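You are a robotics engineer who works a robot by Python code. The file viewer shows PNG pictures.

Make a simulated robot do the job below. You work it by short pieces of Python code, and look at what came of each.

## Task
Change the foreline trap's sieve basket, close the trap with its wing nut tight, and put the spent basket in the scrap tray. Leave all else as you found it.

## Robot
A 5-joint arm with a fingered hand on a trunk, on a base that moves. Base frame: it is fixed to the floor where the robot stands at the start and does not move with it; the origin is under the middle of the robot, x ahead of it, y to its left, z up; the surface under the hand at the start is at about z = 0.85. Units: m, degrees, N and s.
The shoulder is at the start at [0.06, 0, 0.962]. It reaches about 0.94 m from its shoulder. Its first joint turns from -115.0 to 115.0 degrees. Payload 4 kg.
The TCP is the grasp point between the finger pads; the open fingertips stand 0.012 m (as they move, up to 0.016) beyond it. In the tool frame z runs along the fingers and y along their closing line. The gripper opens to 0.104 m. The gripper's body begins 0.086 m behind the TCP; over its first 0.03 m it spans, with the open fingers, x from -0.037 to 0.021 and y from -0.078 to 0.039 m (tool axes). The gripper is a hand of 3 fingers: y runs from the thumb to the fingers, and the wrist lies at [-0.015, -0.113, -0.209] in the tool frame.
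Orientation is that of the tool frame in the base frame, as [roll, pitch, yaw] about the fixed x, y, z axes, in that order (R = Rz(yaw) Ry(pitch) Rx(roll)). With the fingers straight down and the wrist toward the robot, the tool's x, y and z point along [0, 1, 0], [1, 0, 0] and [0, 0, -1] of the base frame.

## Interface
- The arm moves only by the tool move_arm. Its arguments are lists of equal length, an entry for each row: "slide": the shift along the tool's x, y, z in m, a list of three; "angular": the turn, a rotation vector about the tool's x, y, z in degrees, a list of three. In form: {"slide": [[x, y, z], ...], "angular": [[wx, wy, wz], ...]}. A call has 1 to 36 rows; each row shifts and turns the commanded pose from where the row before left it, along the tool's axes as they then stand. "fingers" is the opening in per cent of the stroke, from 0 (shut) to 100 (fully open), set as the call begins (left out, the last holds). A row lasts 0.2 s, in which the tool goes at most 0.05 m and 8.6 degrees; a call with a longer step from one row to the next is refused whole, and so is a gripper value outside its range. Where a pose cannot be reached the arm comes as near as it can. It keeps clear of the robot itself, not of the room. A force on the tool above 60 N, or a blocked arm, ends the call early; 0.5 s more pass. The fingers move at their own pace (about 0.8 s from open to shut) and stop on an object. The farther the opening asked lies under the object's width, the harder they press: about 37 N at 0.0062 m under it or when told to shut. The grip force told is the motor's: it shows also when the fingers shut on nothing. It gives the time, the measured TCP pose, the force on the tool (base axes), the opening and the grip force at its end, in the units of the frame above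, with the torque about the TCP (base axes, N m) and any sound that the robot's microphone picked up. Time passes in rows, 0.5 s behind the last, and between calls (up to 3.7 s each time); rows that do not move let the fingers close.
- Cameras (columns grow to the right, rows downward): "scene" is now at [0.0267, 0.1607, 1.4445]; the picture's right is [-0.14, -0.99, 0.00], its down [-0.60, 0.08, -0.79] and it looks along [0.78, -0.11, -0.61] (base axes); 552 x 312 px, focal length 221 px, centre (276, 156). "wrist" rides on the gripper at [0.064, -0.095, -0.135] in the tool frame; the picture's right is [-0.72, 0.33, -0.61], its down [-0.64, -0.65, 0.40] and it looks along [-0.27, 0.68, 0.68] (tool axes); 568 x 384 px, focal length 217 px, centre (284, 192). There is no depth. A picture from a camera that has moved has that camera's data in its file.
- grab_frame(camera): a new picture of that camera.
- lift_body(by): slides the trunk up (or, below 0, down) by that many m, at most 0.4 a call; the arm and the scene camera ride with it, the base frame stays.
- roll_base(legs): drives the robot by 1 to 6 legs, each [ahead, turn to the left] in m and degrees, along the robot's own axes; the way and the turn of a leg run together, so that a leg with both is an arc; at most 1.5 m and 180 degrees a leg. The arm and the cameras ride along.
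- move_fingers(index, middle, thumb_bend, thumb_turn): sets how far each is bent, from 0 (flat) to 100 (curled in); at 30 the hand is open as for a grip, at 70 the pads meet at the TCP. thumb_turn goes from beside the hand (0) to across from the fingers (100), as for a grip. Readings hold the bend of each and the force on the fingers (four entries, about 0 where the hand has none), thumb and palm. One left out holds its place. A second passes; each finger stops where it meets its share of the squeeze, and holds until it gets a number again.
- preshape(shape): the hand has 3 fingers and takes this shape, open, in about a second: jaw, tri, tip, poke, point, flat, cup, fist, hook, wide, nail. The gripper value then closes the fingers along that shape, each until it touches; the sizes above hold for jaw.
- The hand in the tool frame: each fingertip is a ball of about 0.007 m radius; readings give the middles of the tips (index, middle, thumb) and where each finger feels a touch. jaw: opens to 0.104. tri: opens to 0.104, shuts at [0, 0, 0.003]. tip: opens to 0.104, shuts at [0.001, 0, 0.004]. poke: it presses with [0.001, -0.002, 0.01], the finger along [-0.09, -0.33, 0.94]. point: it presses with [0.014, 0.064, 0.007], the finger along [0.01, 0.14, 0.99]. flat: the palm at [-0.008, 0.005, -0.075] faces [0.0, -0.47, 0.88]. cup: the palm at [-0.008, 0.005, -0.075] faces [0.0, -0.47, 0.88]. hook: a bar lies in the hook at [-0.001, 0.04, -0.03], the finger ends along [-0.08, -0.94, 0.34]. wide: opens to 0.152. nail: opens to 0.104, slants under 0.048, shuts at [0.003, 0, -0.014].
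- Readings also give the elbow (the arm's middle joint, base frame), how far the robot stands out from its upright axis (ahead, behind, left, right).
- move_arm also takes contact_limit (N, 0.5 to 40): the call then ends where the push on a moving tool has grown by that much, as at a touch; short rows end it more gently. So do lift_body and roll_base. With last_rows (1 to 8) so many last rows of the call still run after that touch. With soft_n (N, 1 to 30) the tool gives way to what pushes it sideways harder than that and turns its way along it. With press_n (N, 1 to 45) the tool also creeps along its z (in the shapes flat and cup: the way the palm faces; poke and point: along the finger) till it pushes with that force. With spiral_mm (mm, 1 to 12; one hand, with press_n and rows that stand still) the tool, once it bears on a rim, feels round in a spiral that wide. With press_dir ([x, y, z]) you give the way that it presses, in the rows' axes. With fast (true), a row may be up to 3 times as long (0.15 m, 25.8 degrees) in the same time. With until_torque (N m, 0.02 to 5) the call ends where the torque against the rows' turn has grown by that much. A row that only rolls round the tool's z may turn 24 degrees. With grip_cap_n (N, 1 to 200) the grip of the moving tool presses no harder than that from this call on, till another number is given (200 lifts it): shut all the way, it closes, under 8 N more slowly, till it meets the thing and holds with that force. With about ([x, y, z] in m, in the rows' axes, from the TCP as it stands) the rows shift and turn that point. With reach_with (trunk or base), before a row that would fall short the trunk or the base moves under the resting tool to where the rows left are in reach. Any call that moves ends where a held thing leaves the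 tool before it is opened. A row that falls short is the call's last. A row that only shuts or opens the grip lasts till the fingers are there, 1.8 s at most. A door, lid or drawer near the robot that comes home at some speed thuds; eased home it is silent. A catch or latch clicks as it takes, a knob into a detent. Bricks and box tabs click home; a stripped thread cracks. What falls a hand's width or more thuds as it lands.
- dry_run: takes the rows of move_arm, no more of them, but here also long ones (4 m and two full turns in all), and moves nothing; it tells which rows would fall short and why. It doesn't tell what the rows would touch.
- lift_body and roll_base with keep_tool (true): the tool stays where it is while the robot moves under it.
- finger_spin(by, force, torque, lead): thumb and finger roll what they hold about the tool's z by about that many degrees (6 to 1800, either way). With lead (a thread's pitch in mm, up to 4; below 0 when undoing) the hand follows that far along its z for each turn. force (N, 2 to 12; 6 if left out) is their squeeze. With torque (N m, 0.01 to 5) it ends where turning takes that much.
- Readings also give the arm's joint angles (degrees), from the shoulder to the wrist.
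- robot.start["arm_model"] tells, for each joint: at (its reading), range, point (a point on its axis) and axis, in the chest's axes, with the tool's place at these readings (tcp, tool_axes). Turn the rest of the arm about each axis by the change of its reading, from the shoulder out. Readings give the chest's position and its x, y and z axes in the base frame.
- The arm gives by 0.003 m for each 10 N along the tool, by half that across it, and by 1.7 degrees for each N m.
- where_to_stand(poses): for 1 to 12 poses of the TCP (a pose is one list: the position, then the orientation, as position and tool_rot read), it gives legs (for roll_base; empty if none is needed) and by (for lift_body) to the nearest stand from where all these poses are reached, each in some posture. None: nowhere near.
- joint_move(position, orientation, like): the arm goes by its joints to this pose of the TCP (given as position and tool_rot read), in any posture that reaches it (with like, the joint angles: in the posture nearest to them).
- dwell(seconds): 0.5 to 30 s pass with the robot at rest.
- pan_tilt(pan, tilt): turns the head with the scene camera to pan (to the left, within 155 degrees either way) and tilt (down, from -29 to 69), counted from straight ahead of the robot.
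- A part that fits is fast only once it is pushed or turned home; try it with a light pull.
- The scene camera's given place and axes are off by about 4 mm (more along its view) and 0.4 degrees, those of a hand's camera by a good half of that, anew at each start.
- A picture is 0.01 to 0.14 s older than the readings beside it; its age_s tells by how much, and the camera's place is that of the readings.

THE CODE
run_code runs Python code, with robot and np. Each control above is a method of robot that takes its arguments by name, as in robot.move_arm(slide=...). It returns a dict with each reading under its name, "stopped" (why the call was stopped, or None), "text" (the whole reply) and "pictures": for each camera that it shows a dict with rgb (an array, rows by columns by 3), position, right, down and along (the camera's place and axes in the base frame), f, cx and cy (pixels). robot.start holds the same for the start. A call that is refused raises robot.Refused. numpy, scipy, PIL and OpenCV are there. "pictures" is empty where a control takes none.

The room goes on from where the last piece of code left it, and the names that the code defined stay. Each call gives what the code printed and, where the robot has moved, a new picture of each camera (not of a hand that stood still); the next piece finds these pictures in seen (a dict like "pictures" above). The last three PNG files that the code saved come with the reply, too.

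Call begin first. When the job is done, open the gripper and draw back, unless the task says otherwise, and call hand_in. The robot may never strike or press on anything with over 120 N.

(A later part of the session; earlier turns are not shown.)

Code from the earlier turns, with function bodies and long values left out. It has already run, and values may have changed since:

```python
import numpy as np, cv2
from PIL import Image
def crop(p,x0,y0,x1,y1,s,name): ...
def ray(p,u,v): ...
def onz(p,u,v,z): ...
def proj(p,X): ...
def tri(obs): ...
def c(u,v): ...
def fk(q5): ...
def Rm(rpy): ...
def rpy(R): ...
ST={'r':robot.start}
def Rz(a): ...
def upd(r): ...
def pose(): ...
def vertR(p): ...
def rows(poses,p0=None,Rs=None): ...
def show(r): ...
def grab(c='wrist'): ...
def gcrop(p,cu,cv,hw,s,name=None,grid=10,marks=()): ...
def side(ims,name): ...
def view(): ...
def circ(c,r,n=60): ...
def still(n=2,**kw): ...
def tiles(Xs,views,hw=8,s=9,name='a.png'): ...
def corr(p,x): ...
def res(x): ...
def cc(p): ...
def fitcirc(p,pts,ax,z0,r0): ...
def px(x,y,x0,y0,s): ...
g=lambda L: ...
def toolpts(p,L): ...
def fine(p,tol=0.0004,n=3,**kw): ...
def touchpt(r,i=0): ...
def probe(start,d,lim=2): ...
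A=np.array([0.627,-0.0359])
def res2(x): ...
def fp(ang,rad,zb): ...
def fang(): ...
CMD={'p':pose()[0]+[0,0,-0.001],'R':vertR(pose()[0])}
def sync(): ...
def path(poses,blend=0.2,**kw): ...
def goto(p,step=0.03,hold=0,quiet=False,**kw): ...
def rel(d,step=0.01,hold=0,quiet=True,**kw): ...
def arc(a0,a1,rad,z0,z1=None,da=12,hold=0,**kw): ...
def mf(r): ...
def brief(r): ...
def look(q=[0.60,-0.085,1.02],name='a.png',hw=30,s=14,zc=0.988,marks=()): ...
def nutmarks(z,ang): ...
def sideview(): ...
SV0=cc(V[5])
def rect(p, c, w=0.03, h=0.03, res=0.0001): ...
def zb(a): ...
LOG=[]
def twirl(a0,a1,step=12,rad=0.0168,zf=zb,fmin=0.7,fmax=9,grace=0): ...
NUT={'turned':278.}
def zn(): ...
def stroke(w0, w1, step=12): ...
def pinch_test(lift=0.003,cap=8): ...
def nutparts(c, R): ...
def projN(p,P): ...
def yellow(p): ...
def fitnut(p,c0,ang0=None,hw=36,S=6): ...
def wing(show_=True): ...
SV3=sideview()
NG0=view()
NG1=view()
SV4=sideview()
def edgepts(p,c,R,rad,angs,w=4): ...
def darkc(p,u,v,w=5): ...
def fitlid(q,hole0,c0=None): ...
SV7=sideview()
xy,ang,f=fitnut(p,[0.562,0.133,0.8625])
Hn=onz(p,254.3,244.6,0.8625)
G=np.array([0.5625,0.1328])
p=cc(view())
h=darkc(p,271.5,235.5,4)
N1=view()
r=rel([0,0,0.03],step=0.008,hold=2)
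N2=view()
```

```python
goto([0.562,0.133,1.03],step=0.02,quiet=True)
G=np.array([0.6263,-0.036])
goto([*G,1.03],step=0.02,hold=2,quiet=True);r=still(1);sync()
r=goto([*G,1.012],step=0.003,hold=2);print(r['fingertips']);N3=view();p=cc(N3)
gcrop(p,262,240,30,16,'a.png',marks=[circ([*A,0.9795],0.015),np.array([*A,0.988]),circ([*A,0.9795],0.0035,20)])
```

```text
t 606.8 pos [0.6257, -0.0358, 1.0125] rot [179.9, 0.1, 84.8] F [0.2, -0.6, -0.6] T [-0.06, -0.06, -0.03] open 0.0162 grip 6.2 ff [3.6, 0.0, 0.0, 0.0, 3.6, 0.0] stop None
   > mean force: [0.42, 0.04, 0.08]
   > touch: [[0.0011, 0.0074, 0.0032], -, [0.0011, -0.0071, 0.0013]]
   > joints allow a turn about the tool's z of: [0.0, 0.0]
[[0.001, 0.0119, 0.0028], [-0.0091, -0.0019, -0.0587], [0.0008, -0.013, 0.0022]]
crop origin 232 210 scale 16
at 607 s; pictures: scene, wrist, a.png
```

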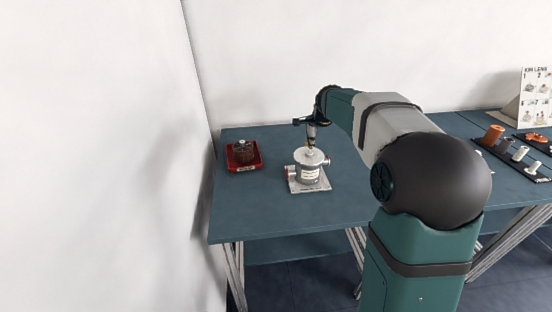

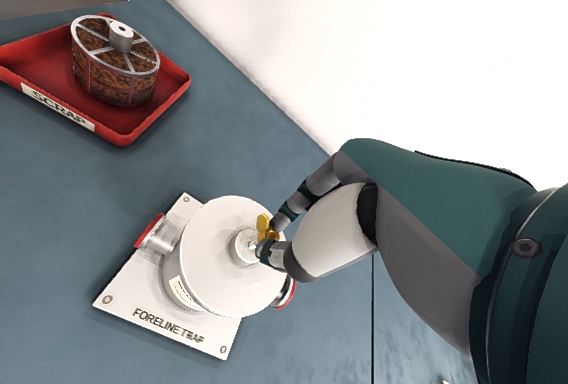

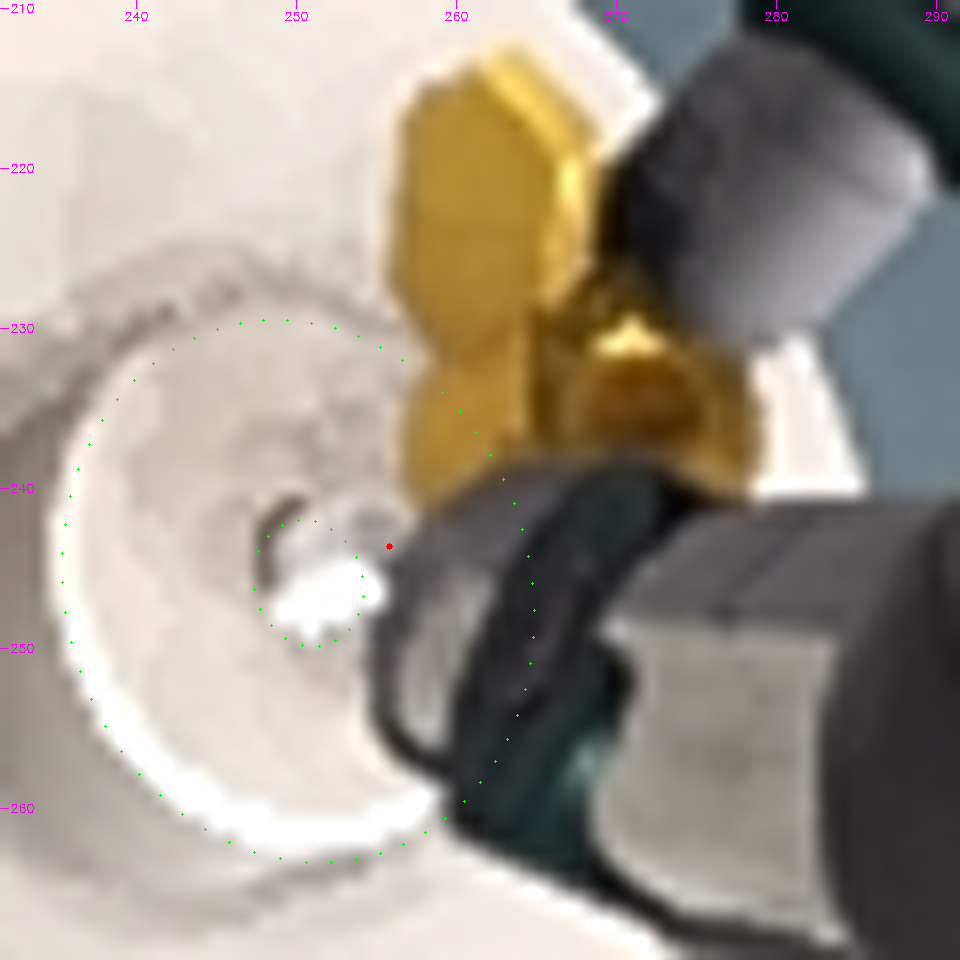

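```python
t=pose()[0]
rod=onz(p,255.2,242.7,0.9872);rod2=onz(p,250.4,245.0,0.9795)
for dz in (0,0.001,0.002): print(dz,onz(p,271.5,234.8,t[2]+dz))
print(rod,rod2,t)
q=cc(NG0);print('ref',onz(q,271,235.7,0.9945),NG0['tcp'][0])
```

```text
0 [ 0.6276 -0.0349  1.0125]
0.001 [ 0.627  -0.0344  1.0135]
0.002 [ 0.6264 -0.0339  1.0145]
[ 0.6279 -0.0354  0.9872] [ 0.6276 -0.0352  0.9795] [ 0.6257 -0.0358  1.0125]
ref [ 0.6279 -0.0329  0.9945] [ 0.6269 -0.0367  0.9937]
at 607 s; pictures: none, as the robot has not moved
```

```python
def mv(d,n=1,hold=0,**kw):
    d=np.array(d,float);p0=CMD['p'];ps=[p0+d*(i+1)/n for i in range(n)]+[p0+d]*hold
    R_=CMD['R']
    return path([(q,vertR(q)@vertR(p0).T@R_) for q in ps],blend=0,**kw)
r=mv([0.0006,-0.0007,-0.010],n=5,hold=2);print(CMD['p'],r['position'],mf(r))
ims=[gcrop(cc(view()),266,238,25,6)]
for i in range(12):
    r=mv([0,0,-0.001],hold=4);print(CMD['p'],r['position'],mf(r),r['finger forces'],r['opening'])
    if i in (3,6): ims.append(gcrop(cc(view()),266,238,25,6))
    if mf(r)[2]>0.9:break
N4=view();ims.append(gcrop(cc(N4),266,238,25,6));ims.append(gcrop(cc(NG0),266,238,25,6))
side(ims,'a.png')
```

```text
[ 0.6268 -0.0367  1.0021] [0.6259, -0.0367, 1.0009] [-0.08  0.24 -0.47]
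crop origin 241 213 scale 6
[ 0.6268 -0.0367  1.0011] [0.626, -0.0377, 1.0003] [ 0.2   0.21 -0.33] [4.2, 0.0, 0.0, 0.1, 4.1, 0.0] 0.0147
[ 0.6268 -0.0367  1.0001] [0.6265, -0.0375, 0.9995] [ 0.07 -0.02 -0.16] [4.1, 0.0, 0.1, 0.0, 4.1, 0.1] 0.015
[ 0.6268 -0.0367  0.9991] [0.6262, -0.0376, 0.998] [-0.52  0.19  0.15] [4.1, 0.0, 0.0, 0.1, 4.0, 0.0] 0.015
[ 0.6268 -0.0367  0.9981] [0.6262, -0.0376, 0.998] [-0.24 -0.06 -0.38] [4.2, 0.0, 0.0, 0.0, 4.1, 0.0] 0.015
crop origin 241 213 scale 6
[ 0.6268 -0.0367  0.9971] [0.6258, -0.0374, 0.9966] [-0.05  0.26 -0.3 ] [4.1, 0.1, 0.0, 0.0, 4.1, 0.0] 0.015
[ 0.6268 -0.0367  0.9961] [0.6247, -0.0371, 0.9951] [-0.13  0.08 -0.76] [3.6, 0.1, 0.0, 0.0, 4.1, 0.1] 0.0149
[ 0.6268 -0.0367  0.9951] [0.6245, -0.0373, 0.995] [-0.31  0.82 -0.44] [3.7, 0.0, 0.0, 0.0, 4.2, 0.0] 0.0138
crop origin 241 213 scale 6
[ 0.6268 -0.0367  0.9941] [0.6253, -0.0379, 0.9941] [0.13 1.39 2.22] [4.6, 0.0, 0.1, 0.0, 4.4, 0.0] 0.0138
crop origin 241 213 scale 6
crop origin 241 213 scale 6
at 617 s; pictures: scene, wrist, a.png
```

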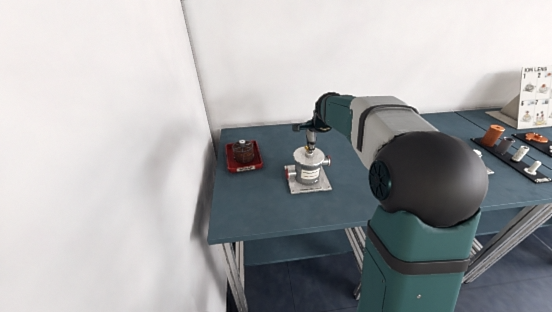

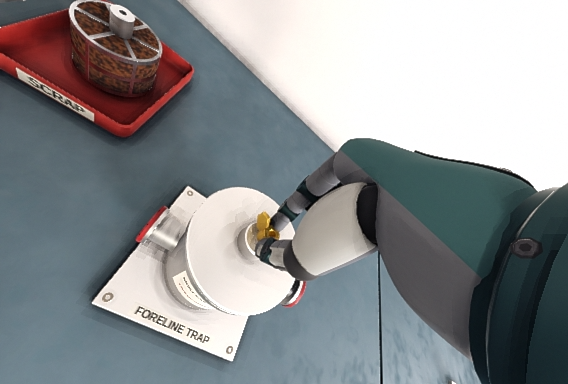

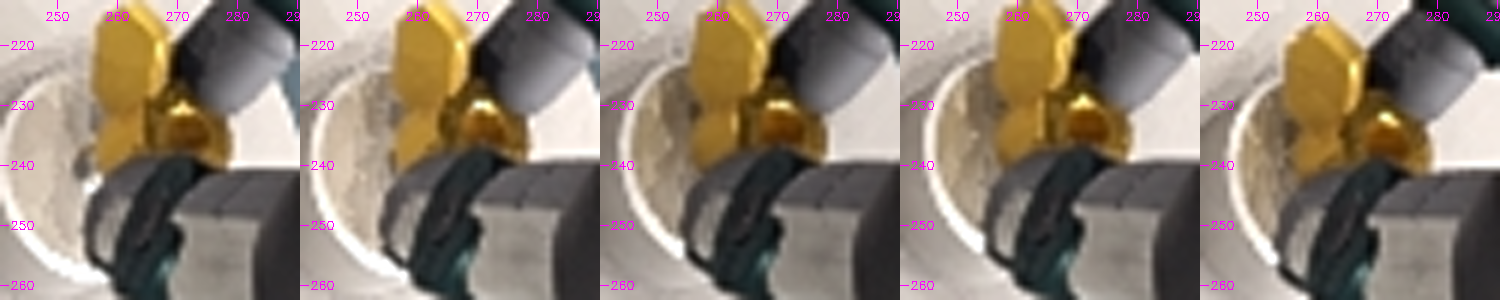

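```python
r=mv([0,0.0008,0],hold=4);print(r['position'],mf(r))
r=still(2,fingers=17);r=still(2,fingers=26);show(r)
r=mv([0,0,0.03],n=6)
NUT['turned']=1440.
w=wing()
SV8=sideview()
side([rect(SV3,[*A,0.98]),rect(SV8,[*A,0.98])],'b.png')
```

```text
[0.6253, -0.0379, 0.9941] [0.26 1.09 2.67]
t 619.9 pos [0.6254, -0.0384, 0.9924] rot [179.9, 0.2, 84.8] F [0.4, -0.8, -0.1] T [-0.03, -0.01, -0.02] open 0.0282 grip 0.1 ff [0.0, 0.1, 0.0, 0.0, 0.0, 0.0] stop None
   > mean force: [0.24, -0.24, 0.02]
   > joints allow a turn about the tool's z of: [0.0, 0.0]
nut [ 0.6258 -0.0343] wing 65.34504081077145 fit 25.70009028639815
crop origin 170 205 scale 12
at 627 s; pictures: scene, wrist, a.png, b.png
```

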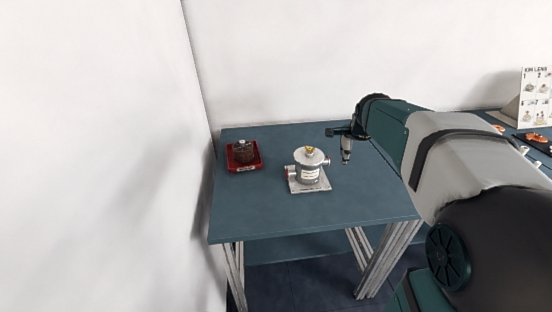

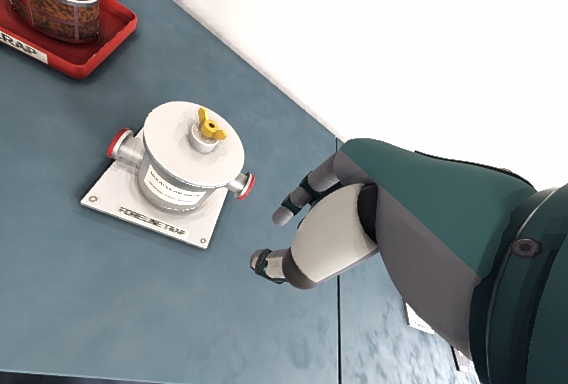

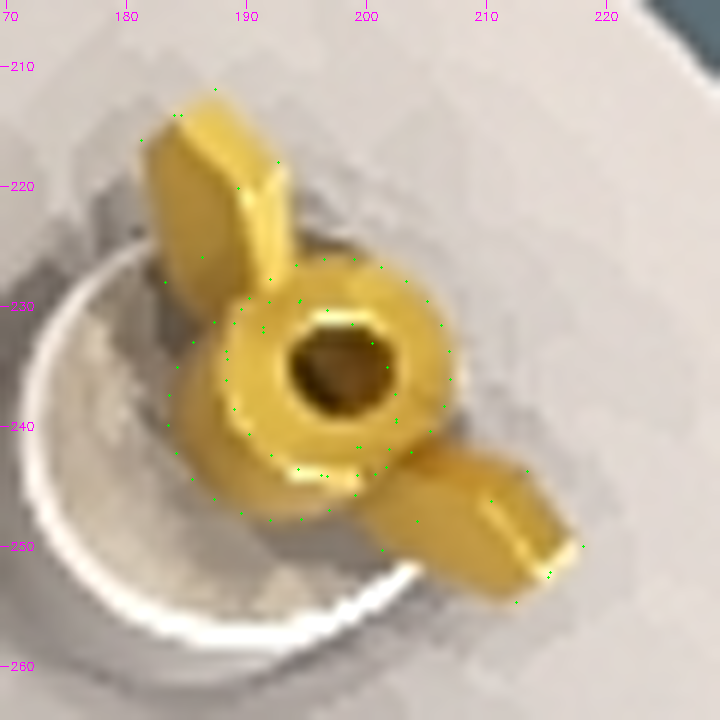

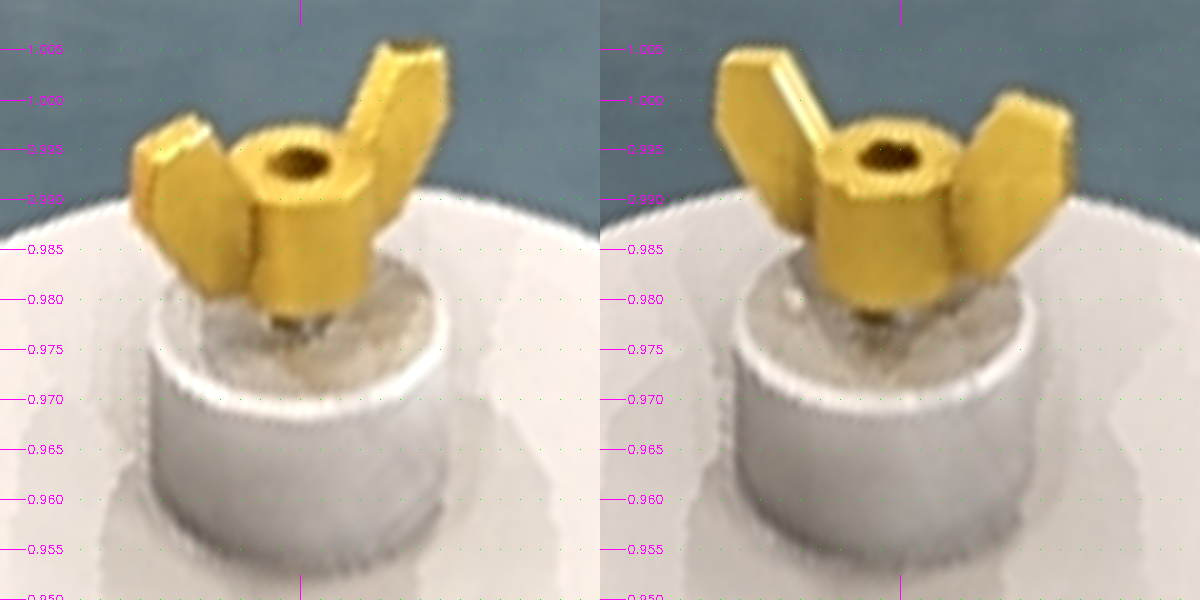

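```python
upd(robot.preshape(shape='poke'));still(1,grip_cap_n=200)
def strokeCW(w0,w1=-206,step=10,fmax=6,fmin=-1):
    z=zn();a0=w0+32+18
    goto(fp(a0,0.0175,max(z+0.03,fang()[2])),quiet=True)
    goto(fp(a0,0.0175,z+0.016),quiet=True,hold=1)
    r=goto(fp(a0,0.0172,z),step=0.004,contact_limit=3,quiet=True)
    if r['stopped']: show(r);return False
    a=twirl(a0,w1+32,step=step,zf=lambda a:z+0.001*(a-a0)/360,grace=2,fmin=fmin,fmax=fmax)
    NUT['turned']+=a-32-w0;NUT['a']=a
    if a!=w1+32: return False
    arc(a,a+10,0.0172,zn());rel([0,0,0.02]);print('turned',NUT['turned']);return True
ok=strokeCW(-115,step=8)
if ok: w=wing()
```

```text
-174 [0.1, 0.0, 1.1, 2.0, 1.5, 2.4, 2.4, 2.2, 2.3, 2.4, 2.8, 2.8, 2.7, 2.3]
turned 1349.0
nut [ 0.6275 -0.0353] wing 160.2541456332035 fit 32.25503633048726
crop origin 170 207 scale 12
at 646 s; pictures: scene, wrist, a.png
```

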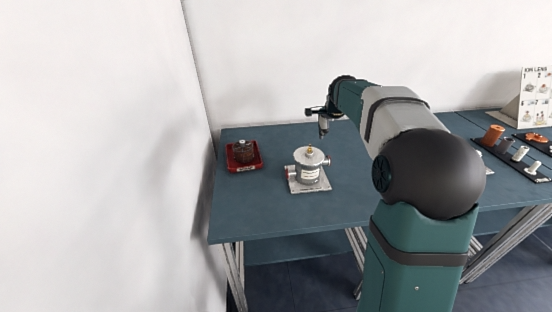

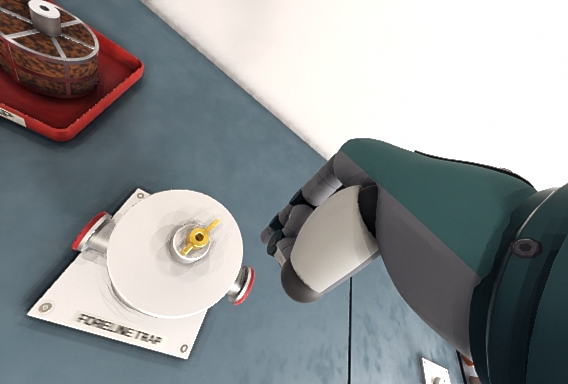

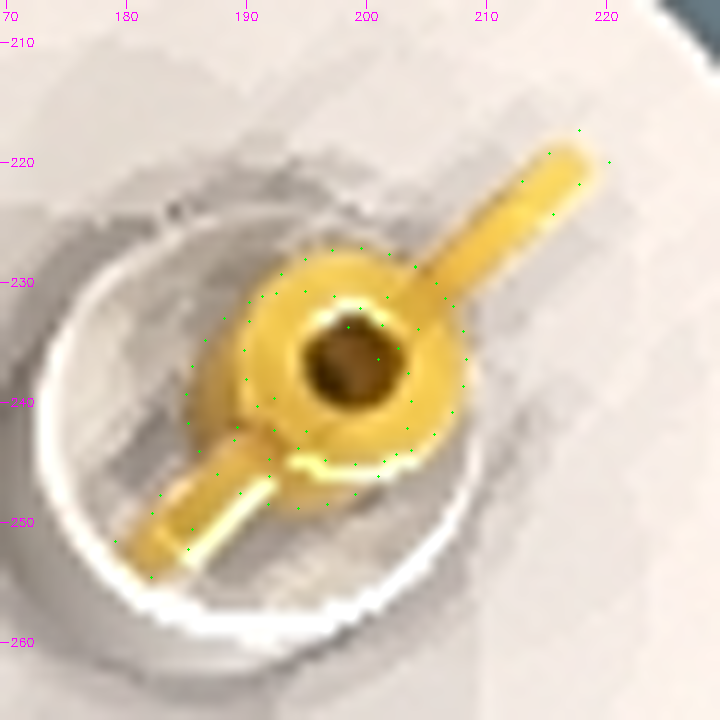

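```python
NUT['turned']=1355.
for i in range(4):
    ok=strokeCW(-22,w1=-202,step=14,fmax=6)
    if not ok:break
if ok:
    w=wing();SV9=sideview();side([rect(SV8,[*A,0.98]),rect(SV9,[*A,0.98])],'b.png')
else: gcrop(cc(view()),275,235,50,10,'a.png')
```

```text
-170 [0.1, 3.3, 1.1, 2.8, 3.0, 2.8, 2.6, 2.6, 2.1, 1.3, 1.9, 1.8, 1.9, 1.3, 1.7]
turned 1175.0
-170 [0.7, 2.5, 2.5, 2.1, 2.4, 1.8, 2.6, 2.4, 2.3, 2.4, 1.9, 2.5, 2.0, 2.4, 3.0]
turned 995.0
-170 [0.2, 2.5, 2.3, 2.2, 1.4, 2.3, 2.3, 2.4, 2.1, 2.1, 1.8, 2.9, 3.0, 2.8, 2.8]
turned 815.0
-170 [0.1, 2.5, 2.5, 2.3, 2.2, 3.1, 3.1, 2.0, 2.3, 2.3, 0.9, 0.8, 2.7, 2.4, 2.4]
turned 635.0
nut [ 0.6256 -0.0359] wing 165.28060537121576 fit 27.468209084878566
crop origin 170 207 scale 12
at 721 s; pictures: scene, wrist, a.png, b.png
```

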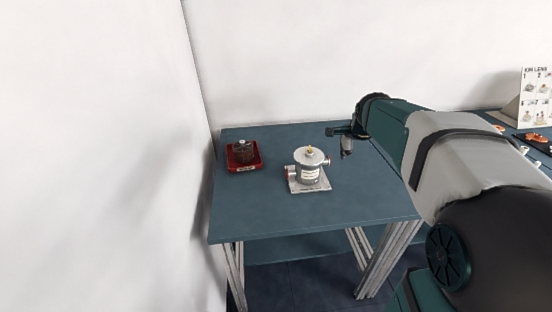

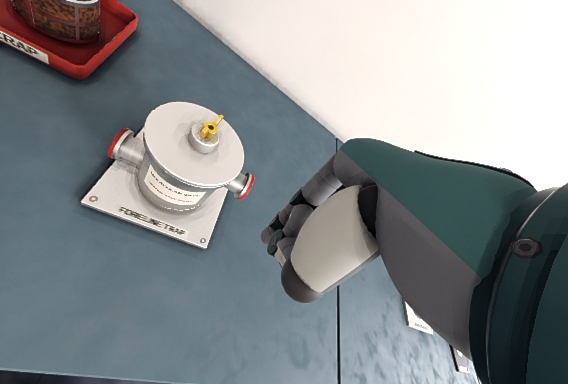

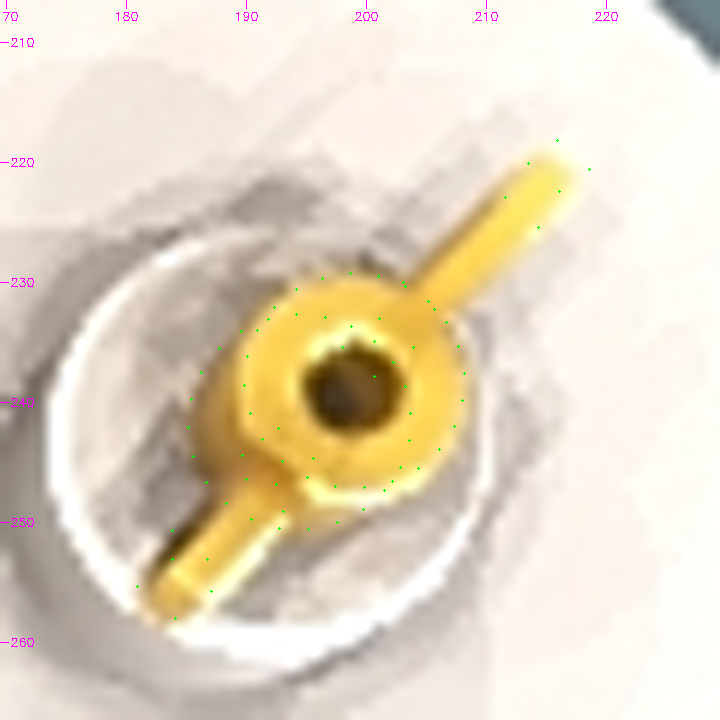

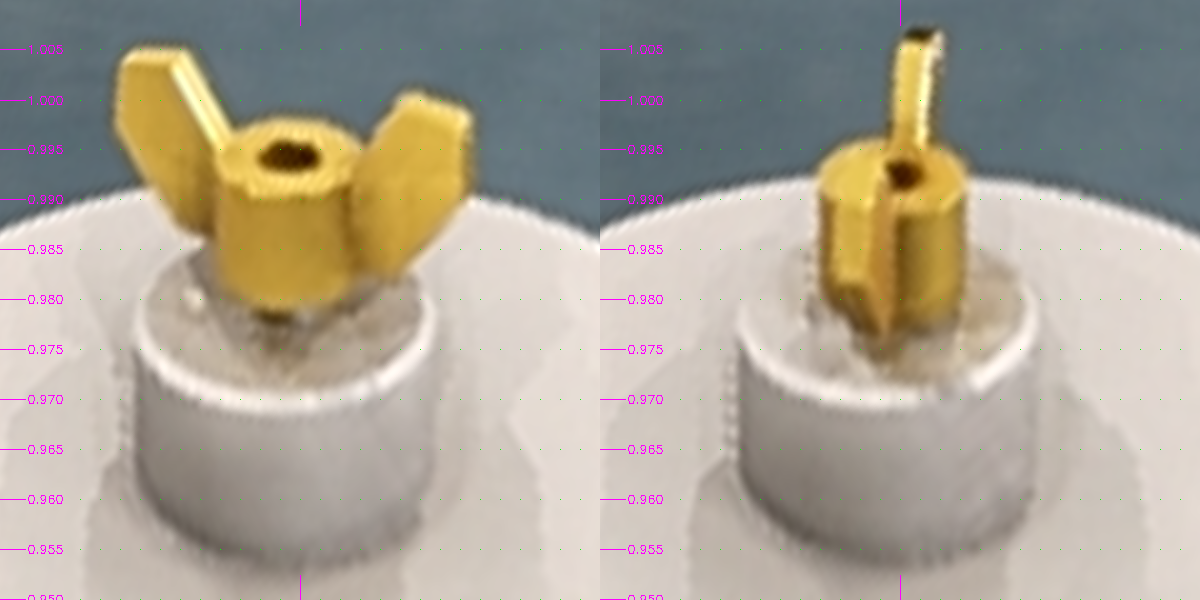

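```python
for i in range(5):
    ok=strokeCW(-18,w1=-202,step=12,fmax=6)
    if ok: NUT['turned']+=4
    if not ok:break
print(NUT)
if ok: w=wing()
else: gcrop(cc(view()),275,235,50,10,'a.png')
```

```text
-170 [0.1, 2.8, 2.9, 2.4, 2.0, 2.4, 2.6, 2.1, 2.3, 1.6, 2.1, 2.3, 2.4, 2.7, 2.9, 2.9, 2.9]
turned 451.0
-170 [0.0, 1.9, 2.7, 2.3, 2.5, 2.6, 2.9, 2.7, 2.5, 2.8, 2.4, 2.1, 2.0, 1.5, 1.9, 2.0, 2.0]
turned 271.0
-170 [0.0, 1.7, 2.5, 2.8, 2.3, 3.0, 3.4, 3.4, 1.7, 2.3, 1.9, 1.7, 1.8, 2.0, 2.0, 2.3, 2.4]
turned 91.0
halt at -136
t 794.4 pos [0.6117, -0.0518, 0.9939] F [-0.3 -4.9  1.3] ff [6.5, 0.1, 0.0, 0.1, 0.1, 0.0] ang,r,z [-133.2159    0.0194    0.9909] tip [0.0049, -0.0093, -0.0021] touch [0.0076, -0.0036, -0.0001] None
-136 [0.1, 2.5, 2.6, 2.7, 2.1, 1.9, 2.7, 2.3, 3.0, 3.4, 3.7, 4.2, 4.0, 6.5]
{'turned': np.float64(-55.0), 'a': np.int64(-136)}
crop origin 225 185 scale 10
at 794 s; pictures: scene, wrist, a.png
```

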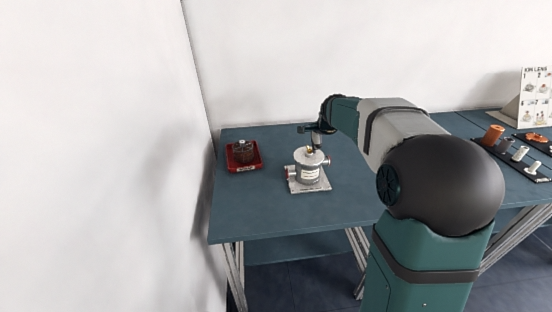

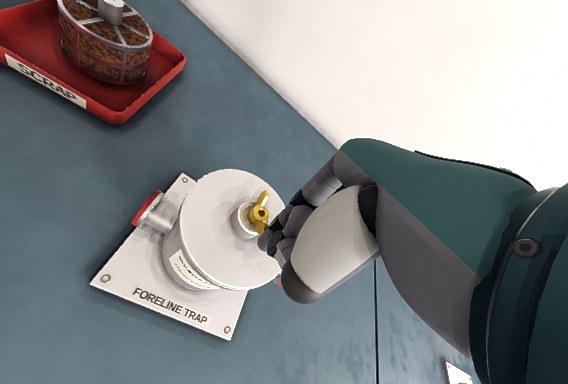

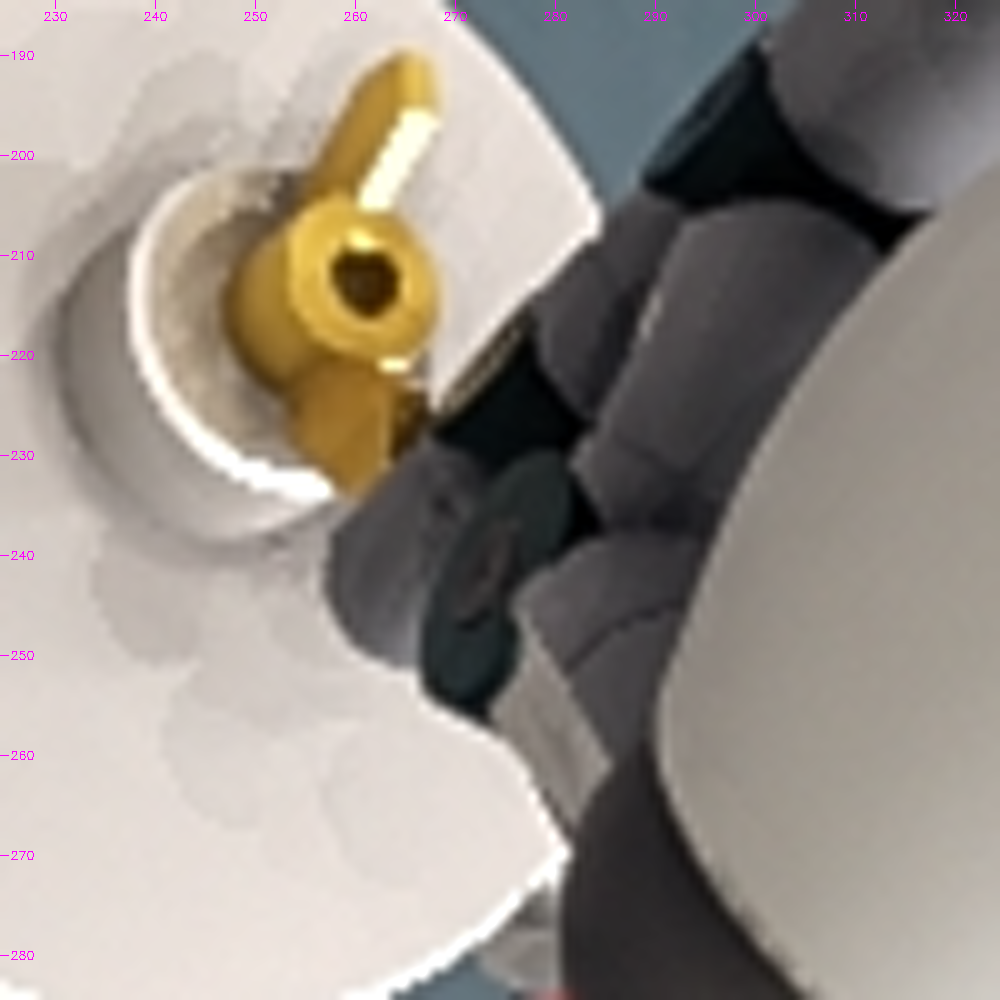

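```python
for l in LOG[-9:]: print(l)
arc(-136,-112,0.019,zn());rel([0,0,0.025]);print(ST['r']['fingertips'],ST['r']['bend'])
NUT['turned']=0.
w=wing();SV10=sideview();side([rect(SV0,[*A,0.98]),rect(SV10,[*A,0.98])],'b.png')
```

```text
(np.int64(-40), 1.9, [1.2, 1.5, -1.1], (np.float64(-40.23500691138771), np.float64(0.017049095754922406), np.float64(0.9911028153525047)))
(np.int64(-52), 2.7, [2.7, 1.1, -0.5], (np.float64(-49.18461988251487), np.float64(0.01759776383411574), np.float64(0.9906906163883612)))
(np.int64(-64), 2.3, [2.1, 1.1, 0.3], (np.float64(-61.873035546662784), np.float64(0.017823157001618437), np.float64(0.9920906163883612)))
(np.int64(-76), 3.0, [3.0, 0.4, -1.6], (np.float64(-76.93340663480782), np.float64(0.017384389973259626), np.float64(0.9906)))
(np.int64(-88), 3.4, [4.0, -0.3, 0.1], (np.float64(-88.9254452386689), np.float64(0.017336682918095717), np.float64(0.9904968629782016)))
(np.int64(-100), 3.7, [3.4, -2.0, -0.5], (np.float64(-99.23069856789053), np.float64(0.017874483977214615), np.float64(0.9905965139125283)))
(np.int64(-112), 4.2, [4.8, -2.3, -0.2], (np.float64(-110.03899680712682), np.float64(0.01888263442510694), np.float64(0.9897965139125283)))
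(np.int64(-124), 4.0, [0.8, -5.0, -0.3], (np.float64(-124.30251349607339), np.float64(0.019651559637179516), np.float64(0.9895968629782016)))
(np.int64(-136), 6.5, [-0.3, -4.9, 1.3], (np.float64(-133.2158871541973), np.float64(0.019382474982015317), np.float64(0.990903495225992)))
[[0.0022, 0.0016, 0.0034], [-0.0094, -0.0039, -0.0465], [0.0056, -0.0028, -0.041]] [71.0, 93.0, 100.0, 100.0]
nut [ 0.6264 -0.0354] wing 19.007147657686488 fit 50.783215474558304
crop origin 168 207 scale 12
at 802 s; pictures: scene, wrist, a.png, b.png
```

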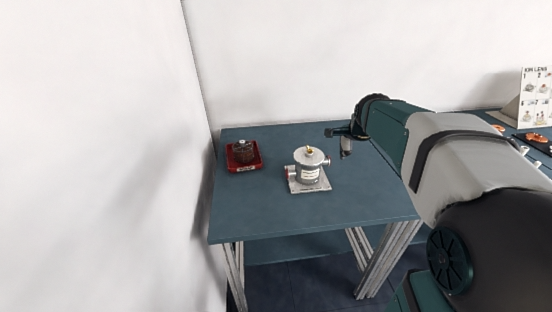

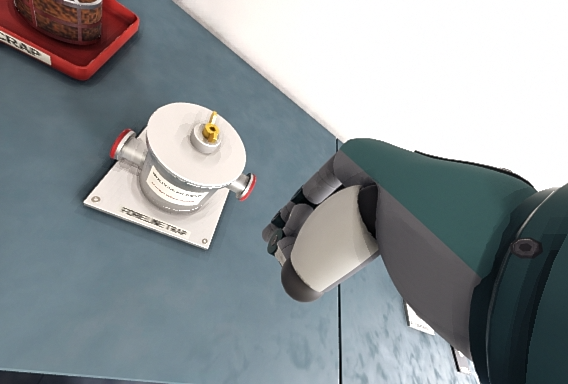

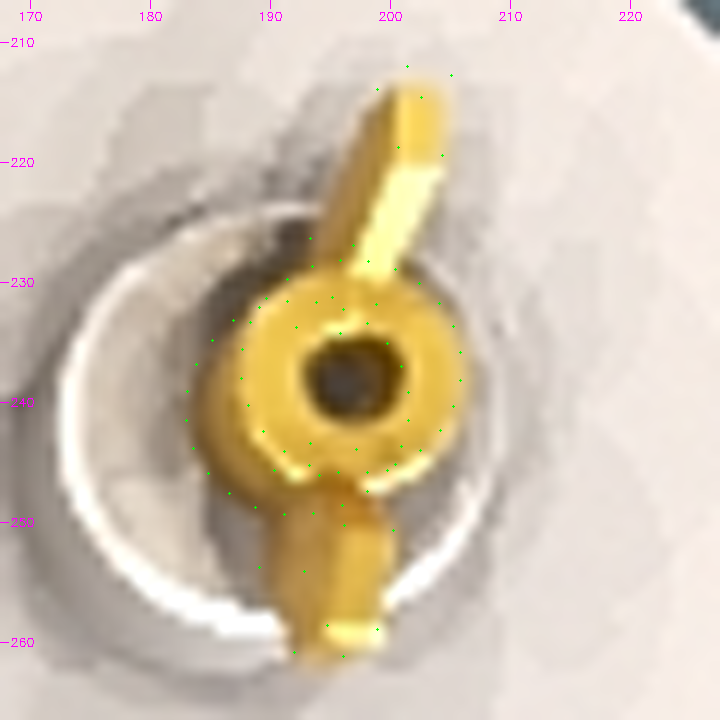

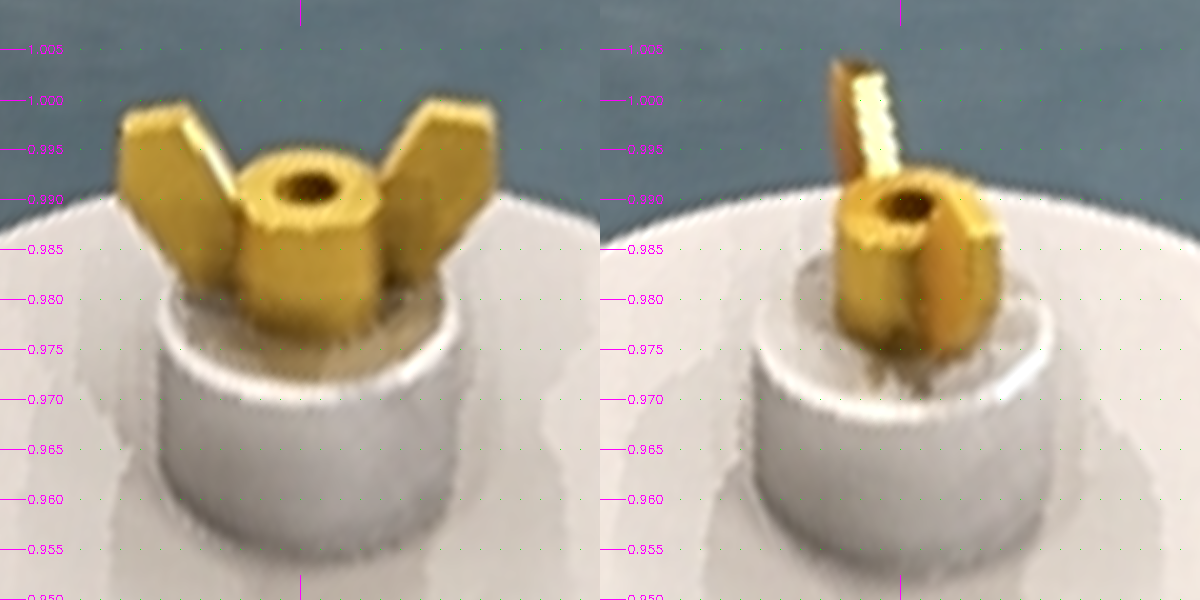

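```python
def axtorque(r):
    F=mf(r);c=touchpt(r)
    if c is None: return 0
    d=c[:2]-A;return d[0]*F[1]-d[1]*F[0]
def pushlog(r,ang0):
    p=cc(view());xy,ang,f=fitnut(p,[*A,0.9903],ang0=ang0)
    print('F',mf(r),'ff',r['finger forces'][0],'tip',r['fingertips'][0],'touch',r.get('touch',[None])[0],'fang',np.round(fang(),4),'tq %.3f'%axtorque(r),'wing %.1f fit %.0f'%(ang,f),r['stopped'])
    for l in r['text'].split('\n'):
        if 'sound' in l or 'heard' in l or 'click' in l or 'crack' in l: print('  >>',l)
    return ang,p
z=0.990;a=-105
goto(fp(a,0.016,1.03),quiet=True);goto(fp(a,0.016,1.008),quiet=True,hold=2);r=still(1);sync()
r=goto(fp(a,0.0158,z),step=0.003,contact_limit=3.5,hold=1);w=19
ims=[]
for i in range(8):
    r=arc(a,a-7,0.015,z,hold=4);a-=7
    w,p=pushlog(r,w if w<100 else w-180);ims.append(gcrop(p,262,222,30,5,grid=0))
    if np.linalg.norm(mf(r))>13 or r['fingertips'][0][1]<-0.006:break
while len(ims)<8: ims.append(ims[0]*0)
Image.fromarray(np.vstack([np.hstack(ims[:4]),np.hstack(ims[4:])])).save('a.png')
```

```text
t 806.3 pos [0.6192, -0.0531, 0.994] rot [-179.9, 0.1, 83.2] F [-0.5, -0.6, -0.5] T [-0.03, 0.01, 0.0] open 0.0 grip 0.0 ff [0.0, 0.0, 0.0, 0.0, 0.0, 0.0] stop None
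   > joints allow a turn about the tool's z of: [0.0, 0.0]
F [ 0.15 -0.3   0.04] ff 0.0 tip [0.0022, 0.0016, 0.0034] touch None fang [-116.1081    0.0145    0.9904] tq 0.000 wing 20.4 fit 39 None
crop origin 232 192 scale 5
F [-0.14  0.18  0.19] ff 0.0 tip [0.0022, 0.0016, 0.0034] touch None fang [-122.8639    0.0153    0.9904] tq 0.000 wing 20.4 fit 32 None
crop origin 232 192 scale 5
F [ 0.56 -1.03 -0.33] ff 0.8 tip [0.0022, 0.0016, 0.0034] touch [0.0078, -0.0025, 0.0023] fang [-130.5821    0.016     0.9908] tq 0.018 wing 20.1 fit 32 None
crop origin 232 192 scale 5
F [ 0.67 -2.14  0.58] ff 2.1 tip [0.0022, 0.0016, 0.0034] touch [0.0078, -0.0009, 0.0025] fang [-133.3335    0.0154    0.9904] tq 0.030 wing 19.4 fit 32 None
crop origin 232 192 scale 5
F [ 1.52 -4.61  0.51] ff 5.0 tip [0.0022, 0.0016, 0.0034] touch [0.0055, -0.0007, 0.003] fang [-135.7299    0.0151    0.9897] tq 0.070 wing 19.2 fit 30 None
crop origin 232 192 scale 5
F [ 3.59 -5.85  0.05] ff 7.4 tip [0.002, 0.002, 0.0027] touch [0.0059, 0.0004, 0.0028] fang [-137.5035    0.0157    0.9903] tq 0.097 wing 17.9 fit 35 None
crop origin 232 192 scale 5
F [  5.15 -10.09  -1.46] ff 14.1 tip [0.006, -0.0025, 0.0017] touch [0.0117, 0.0005, -0.0013] fang [-140.7565    0.016     0.9889] tq 0.129 wing 174.8 fit 60 None
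crop origin 232 192 scale 5
F [-7.5  -0.26  1.76] ff 11.3 tip [0.0033, -0.0065, 0.0007] touch [0.006, 0.0005, 0.0022] fang [-170.8906    0.0202    0.9906] tq 0.012 wing 170.5 fit 59 None
crop origin 232 192 scale 5
at 816 s; pictures: scene, wrist, a.png
```

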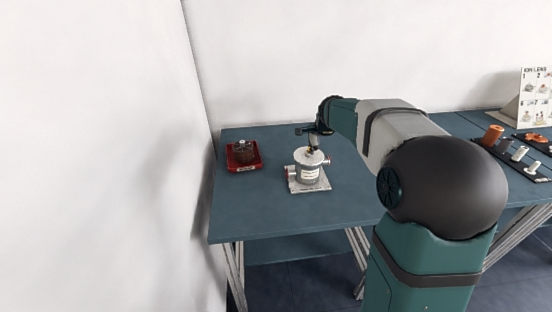

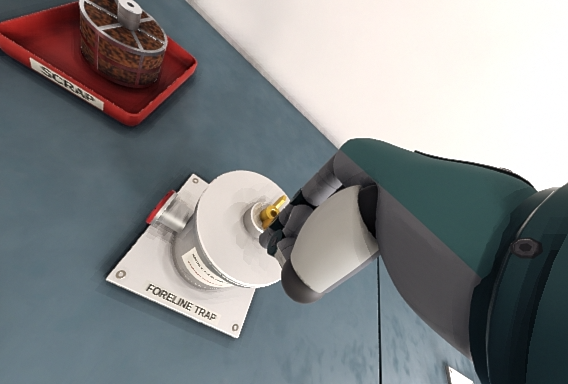

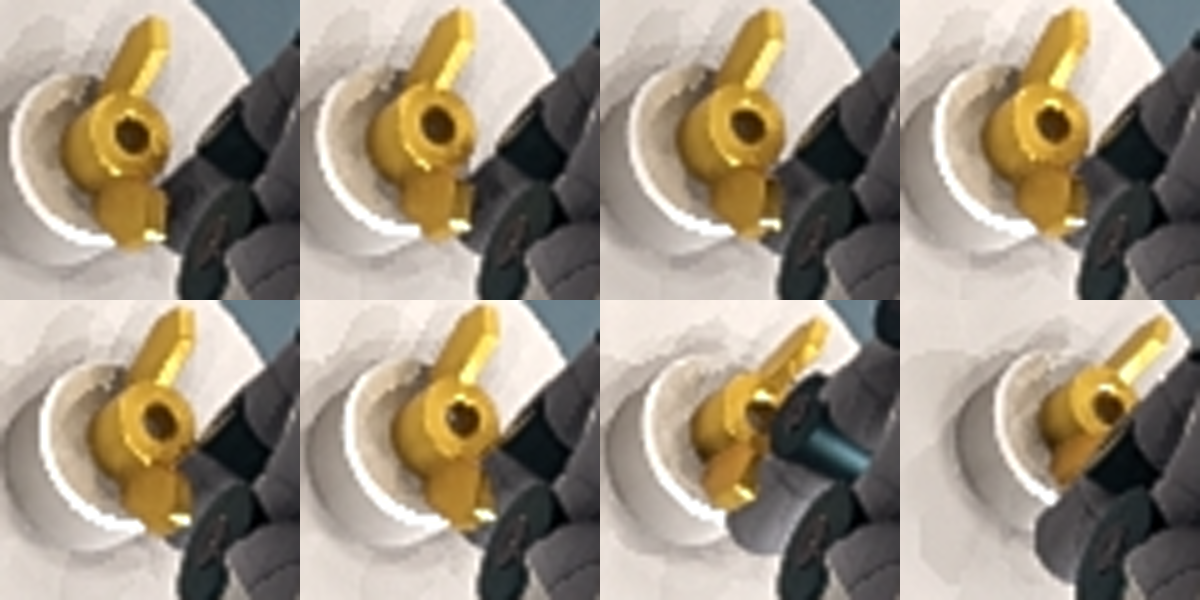

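```python
sync()
r=mv([-0.005,-0.003,0.002],n=3,hold=1);brief(r)
r=mv([0,0,0.03],n=5);brief(r)
w=wing()
```

```text
t 817.6 pos [0.6056, -0.045, 0.9942] F [-1.5 -1.   0.8] ff [1.3, 0.0, 0.1, 0.0, 0.0, 0.1] ang,r,z [-159.3833    0.0207    0.9912] tip [0.0017, 0.0115, 0.0058] touch [0.0062, 0.0154, 0.0053] None
t 819.0 pos [0.6036, -0.0438, 1.0249] F [ 1.2 -0.7  0.1] ff [0.0, 0.0, 0.0, 0.0, 0.0, 0.0] ang,r,z [-164.0578    0.0223    1.0219] tip [0.0023, -0.0016, 0.0027] touch None None
nut [ 0.6266 -0.0348] wing 175.19978348783084 fit 41.91185441423402
crop origin 165 212 scale 12
at 821 s; pictures: scene, wrist, a.png
```

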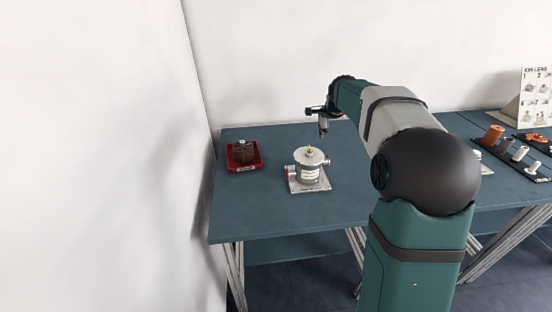

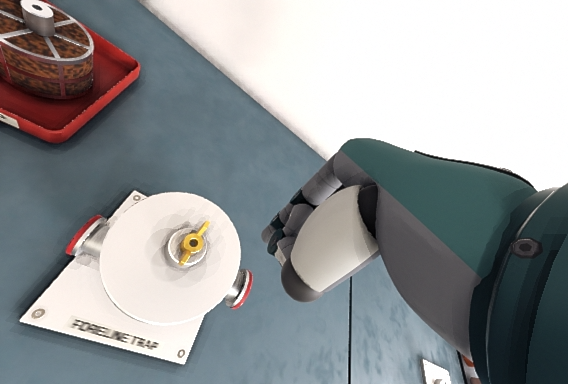

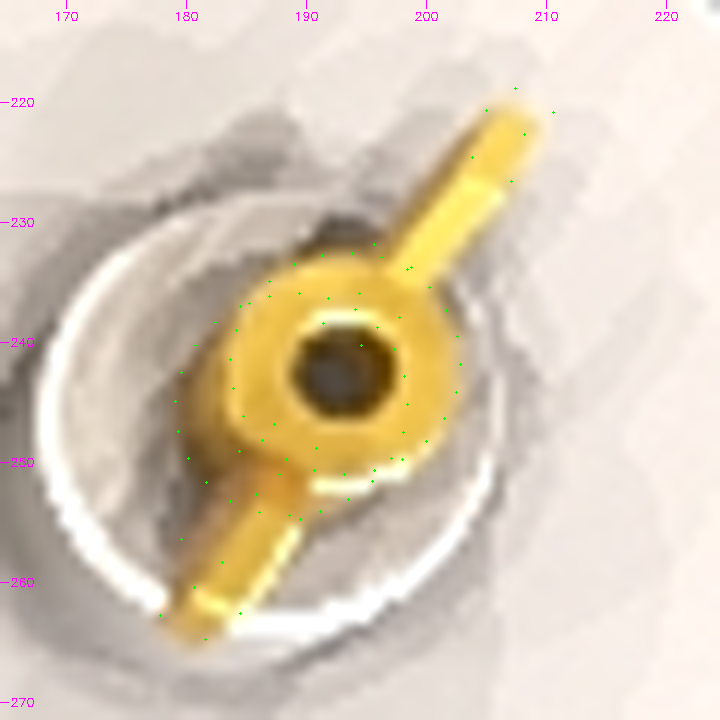

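```python
z=0.990;a=48
goto(fp(a,0.017,1.03),quiet=True);goto(fp(a,0.017,1.008),quiet=True,hold=2);r=still(1);sync()
r=goto(fp(a,0.0168,z),step=0.003,contact_limit=3.5,hold=1);w=-5
def tighten(a,w,n=8,da=7,rad=0.0165,Fmax=14,cu=262,cv=242):
    ims=[]
    for i in range(n):
        r=arc(a,a-da,rad,z,hold=4,blend=0);a-=da
        w,p=pushlog(r,w);ims.append(gcrop(p,cu,cv,30,5,grid=0))
        if np.linalg.norm(mf(r))>Fmax or r['fingertips'][0][1]<-0.006:break
    while len(ims)<8: ims.append(ims[0]*0)
    Image.fromarray(np.vstack([np.hstack(ims[:4]),np.hstack(ims[4:8])])).save('a.png');return a,w
a,w=tighten(a,w)
```

```text
t 824.5 pos [0.637, -0.0258, 0.9934] rot [-179.9, 0.0, 86.0] F [-0.2, 0.4, 0.6] T [0.01, 0.02, -0.02] open 0.0 grip 0.1 ff [0.1, 0.0, 0.0, 0.1, 0.1, 0.1] stop None
   > joints allow a turn about the tool's z of: [0.0, 0.0]
F [-0.02  0.   -0.12] ff 0.1 tip [0.0023, -0.0016, 0.0027] touch None fang [42.9789  0.0156  0.9898] tq 0.000 wing 172.6 fit 286 None
crop origin 232 212 scale 5
F [ 0.2  -0.13  0.03] ff 0.0 tip [0.0023, -0.0016, 0.0027] touch None fang [27.9091  0.0164  0.9909] tq 0.000 wing 174.4 fit 252 None
crop origin 232 212 scale 5
F [0.   0.3  0.15] ff 0.0 tip [0.0023, -0.0016, 0.0027] touch None fang [26.3361  0.0159  0.9892] tq 0.000 wing 172.8 fit 238 None
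crop origin 232 212 scale 5
F [-0.45  2.14  0.15] ff 2.9 tip [0.0022, 0.0002, 0.0027] touch [-0.0033, 0.0003, 0.0015] fang [21.1492  0.0165  0.9908] tq 0.029 wing 173.2 fit 216 None
crop origin 232 212 scale 5
F [-0.53  6.16  0.1 ] ff 6.7 tip [0.0028, -0.0007, 0.0031] touch [-0.0014, 0.0, 0.0028] fang [17.9396  0.0161  0.9916] tq 0.082 wing 172.7 fit 207 None
crop origin 232 212 scale 5
F [-1.43 10.31 -0.03] ff 10.6 tip [0.0018, 0.0003, 0.0027] touch [-0.0012, 0.0002, 0.002] fang [15.8992  0.0162  0.9918] tq 0.143 wing 173.5 fit 194 None
crop origin 232 212 scale 5
F [-0.7  13.92  0.24] ff 13.6 tip [0.0018, 0.0003, 0.0027] touch [-0.0021, -0.0003, 0.0034] fang [12.3656  0.016   0.9892] tq 0.184 wing 171.8 fit 184 None
crop origin 232 212 scale 5
F [-1.06 15.12  0.31] ff 14.5 tip [0.0022, -0.0007, 0.0024] touch [-0.0021, -0.0009, 0.0011] fang [4.9974 0.0164 0.9906] tq 0.197 wing 164.7 fit 157 None
crop origin 232 212 scale 5
at 834 s; pictures: scene, wrist, a.png
```

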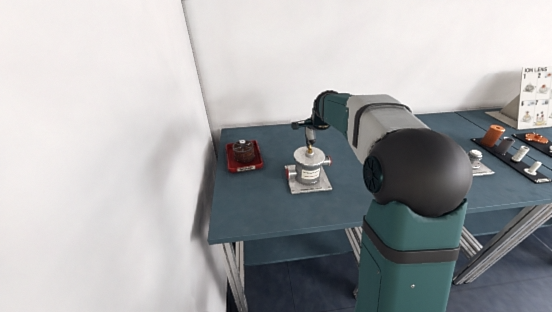

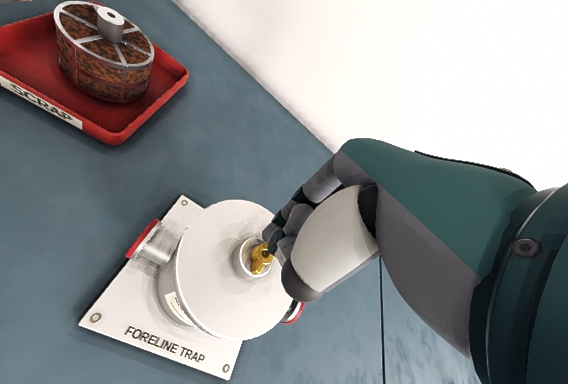

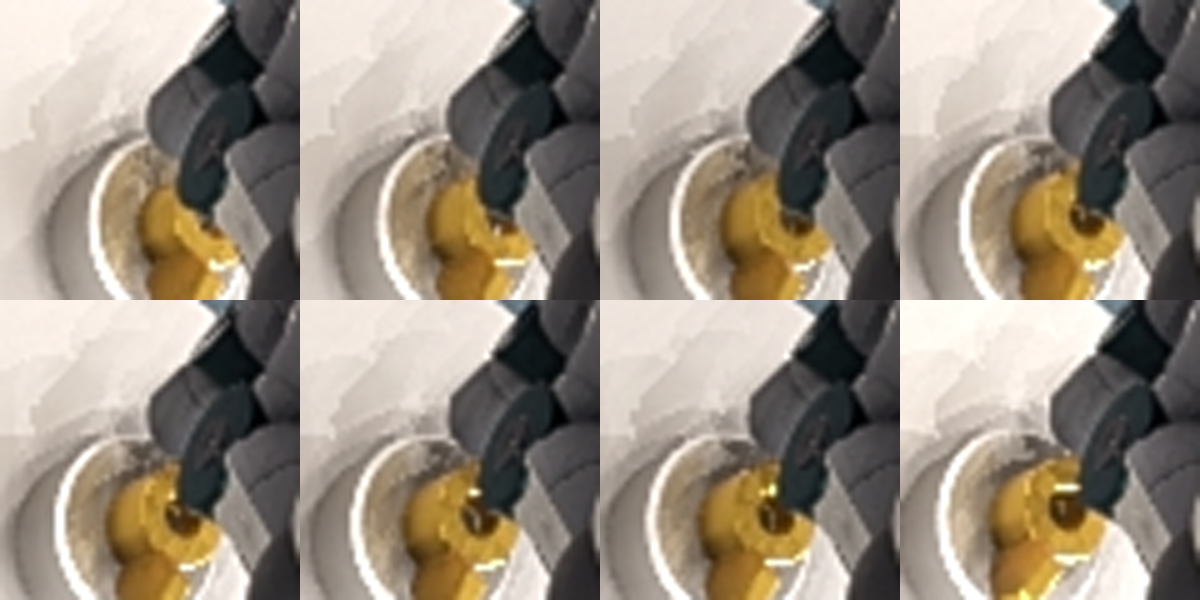

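```python
a,w=tighten(a,-15,n=8,da=6,Fmax=23,cu=258,cv=250)
print(a)
```

```text
F [ 5.28 16.16 -0.87] ff 18.2 tip [0.0039, -0.0011, 0.0014] touch [-0.0017, -0.0034, 0.0021] fang [-4.5317  0.0175  0.9895] tq 0.216 wing 158.4 fit 131 None
crop origin 228 220 scale 5
F [ 9.74 17.83 -3.23] ff 23.4 tip [0.0034, -0.0033, 0.0008] touch [-0.0015, -0.0038, 0.002] fang [-5.9866  0.0181  0.9888] tq 0.262 wing 153.6 fit 116 None
crop origin 228 220 scale 5
F [11.93 19.17 -2.46] ff 24.5 tip [0.0034, -0.0033, 0.0008] touch [-0.0005, -0.0056, 0.0011] fang [-10.1434   0.0205   0.9875] tq 0.302 wing 146.5 fit 110 None
crop origin 228 220 scale 5
F [12.77 19.93 -2.64] ff 24.4 tip [0.0034, -0.0033, 0.0008] touch [-0.0002, -0.0063, 0.0015] fang [-13.4182   0.0185   0.9884] tq 0.265 wing 141.5 fit 98 None
crop origin 228 220 scale 5
-32
at 839 s; pictures: scene, wrist, a.png
```

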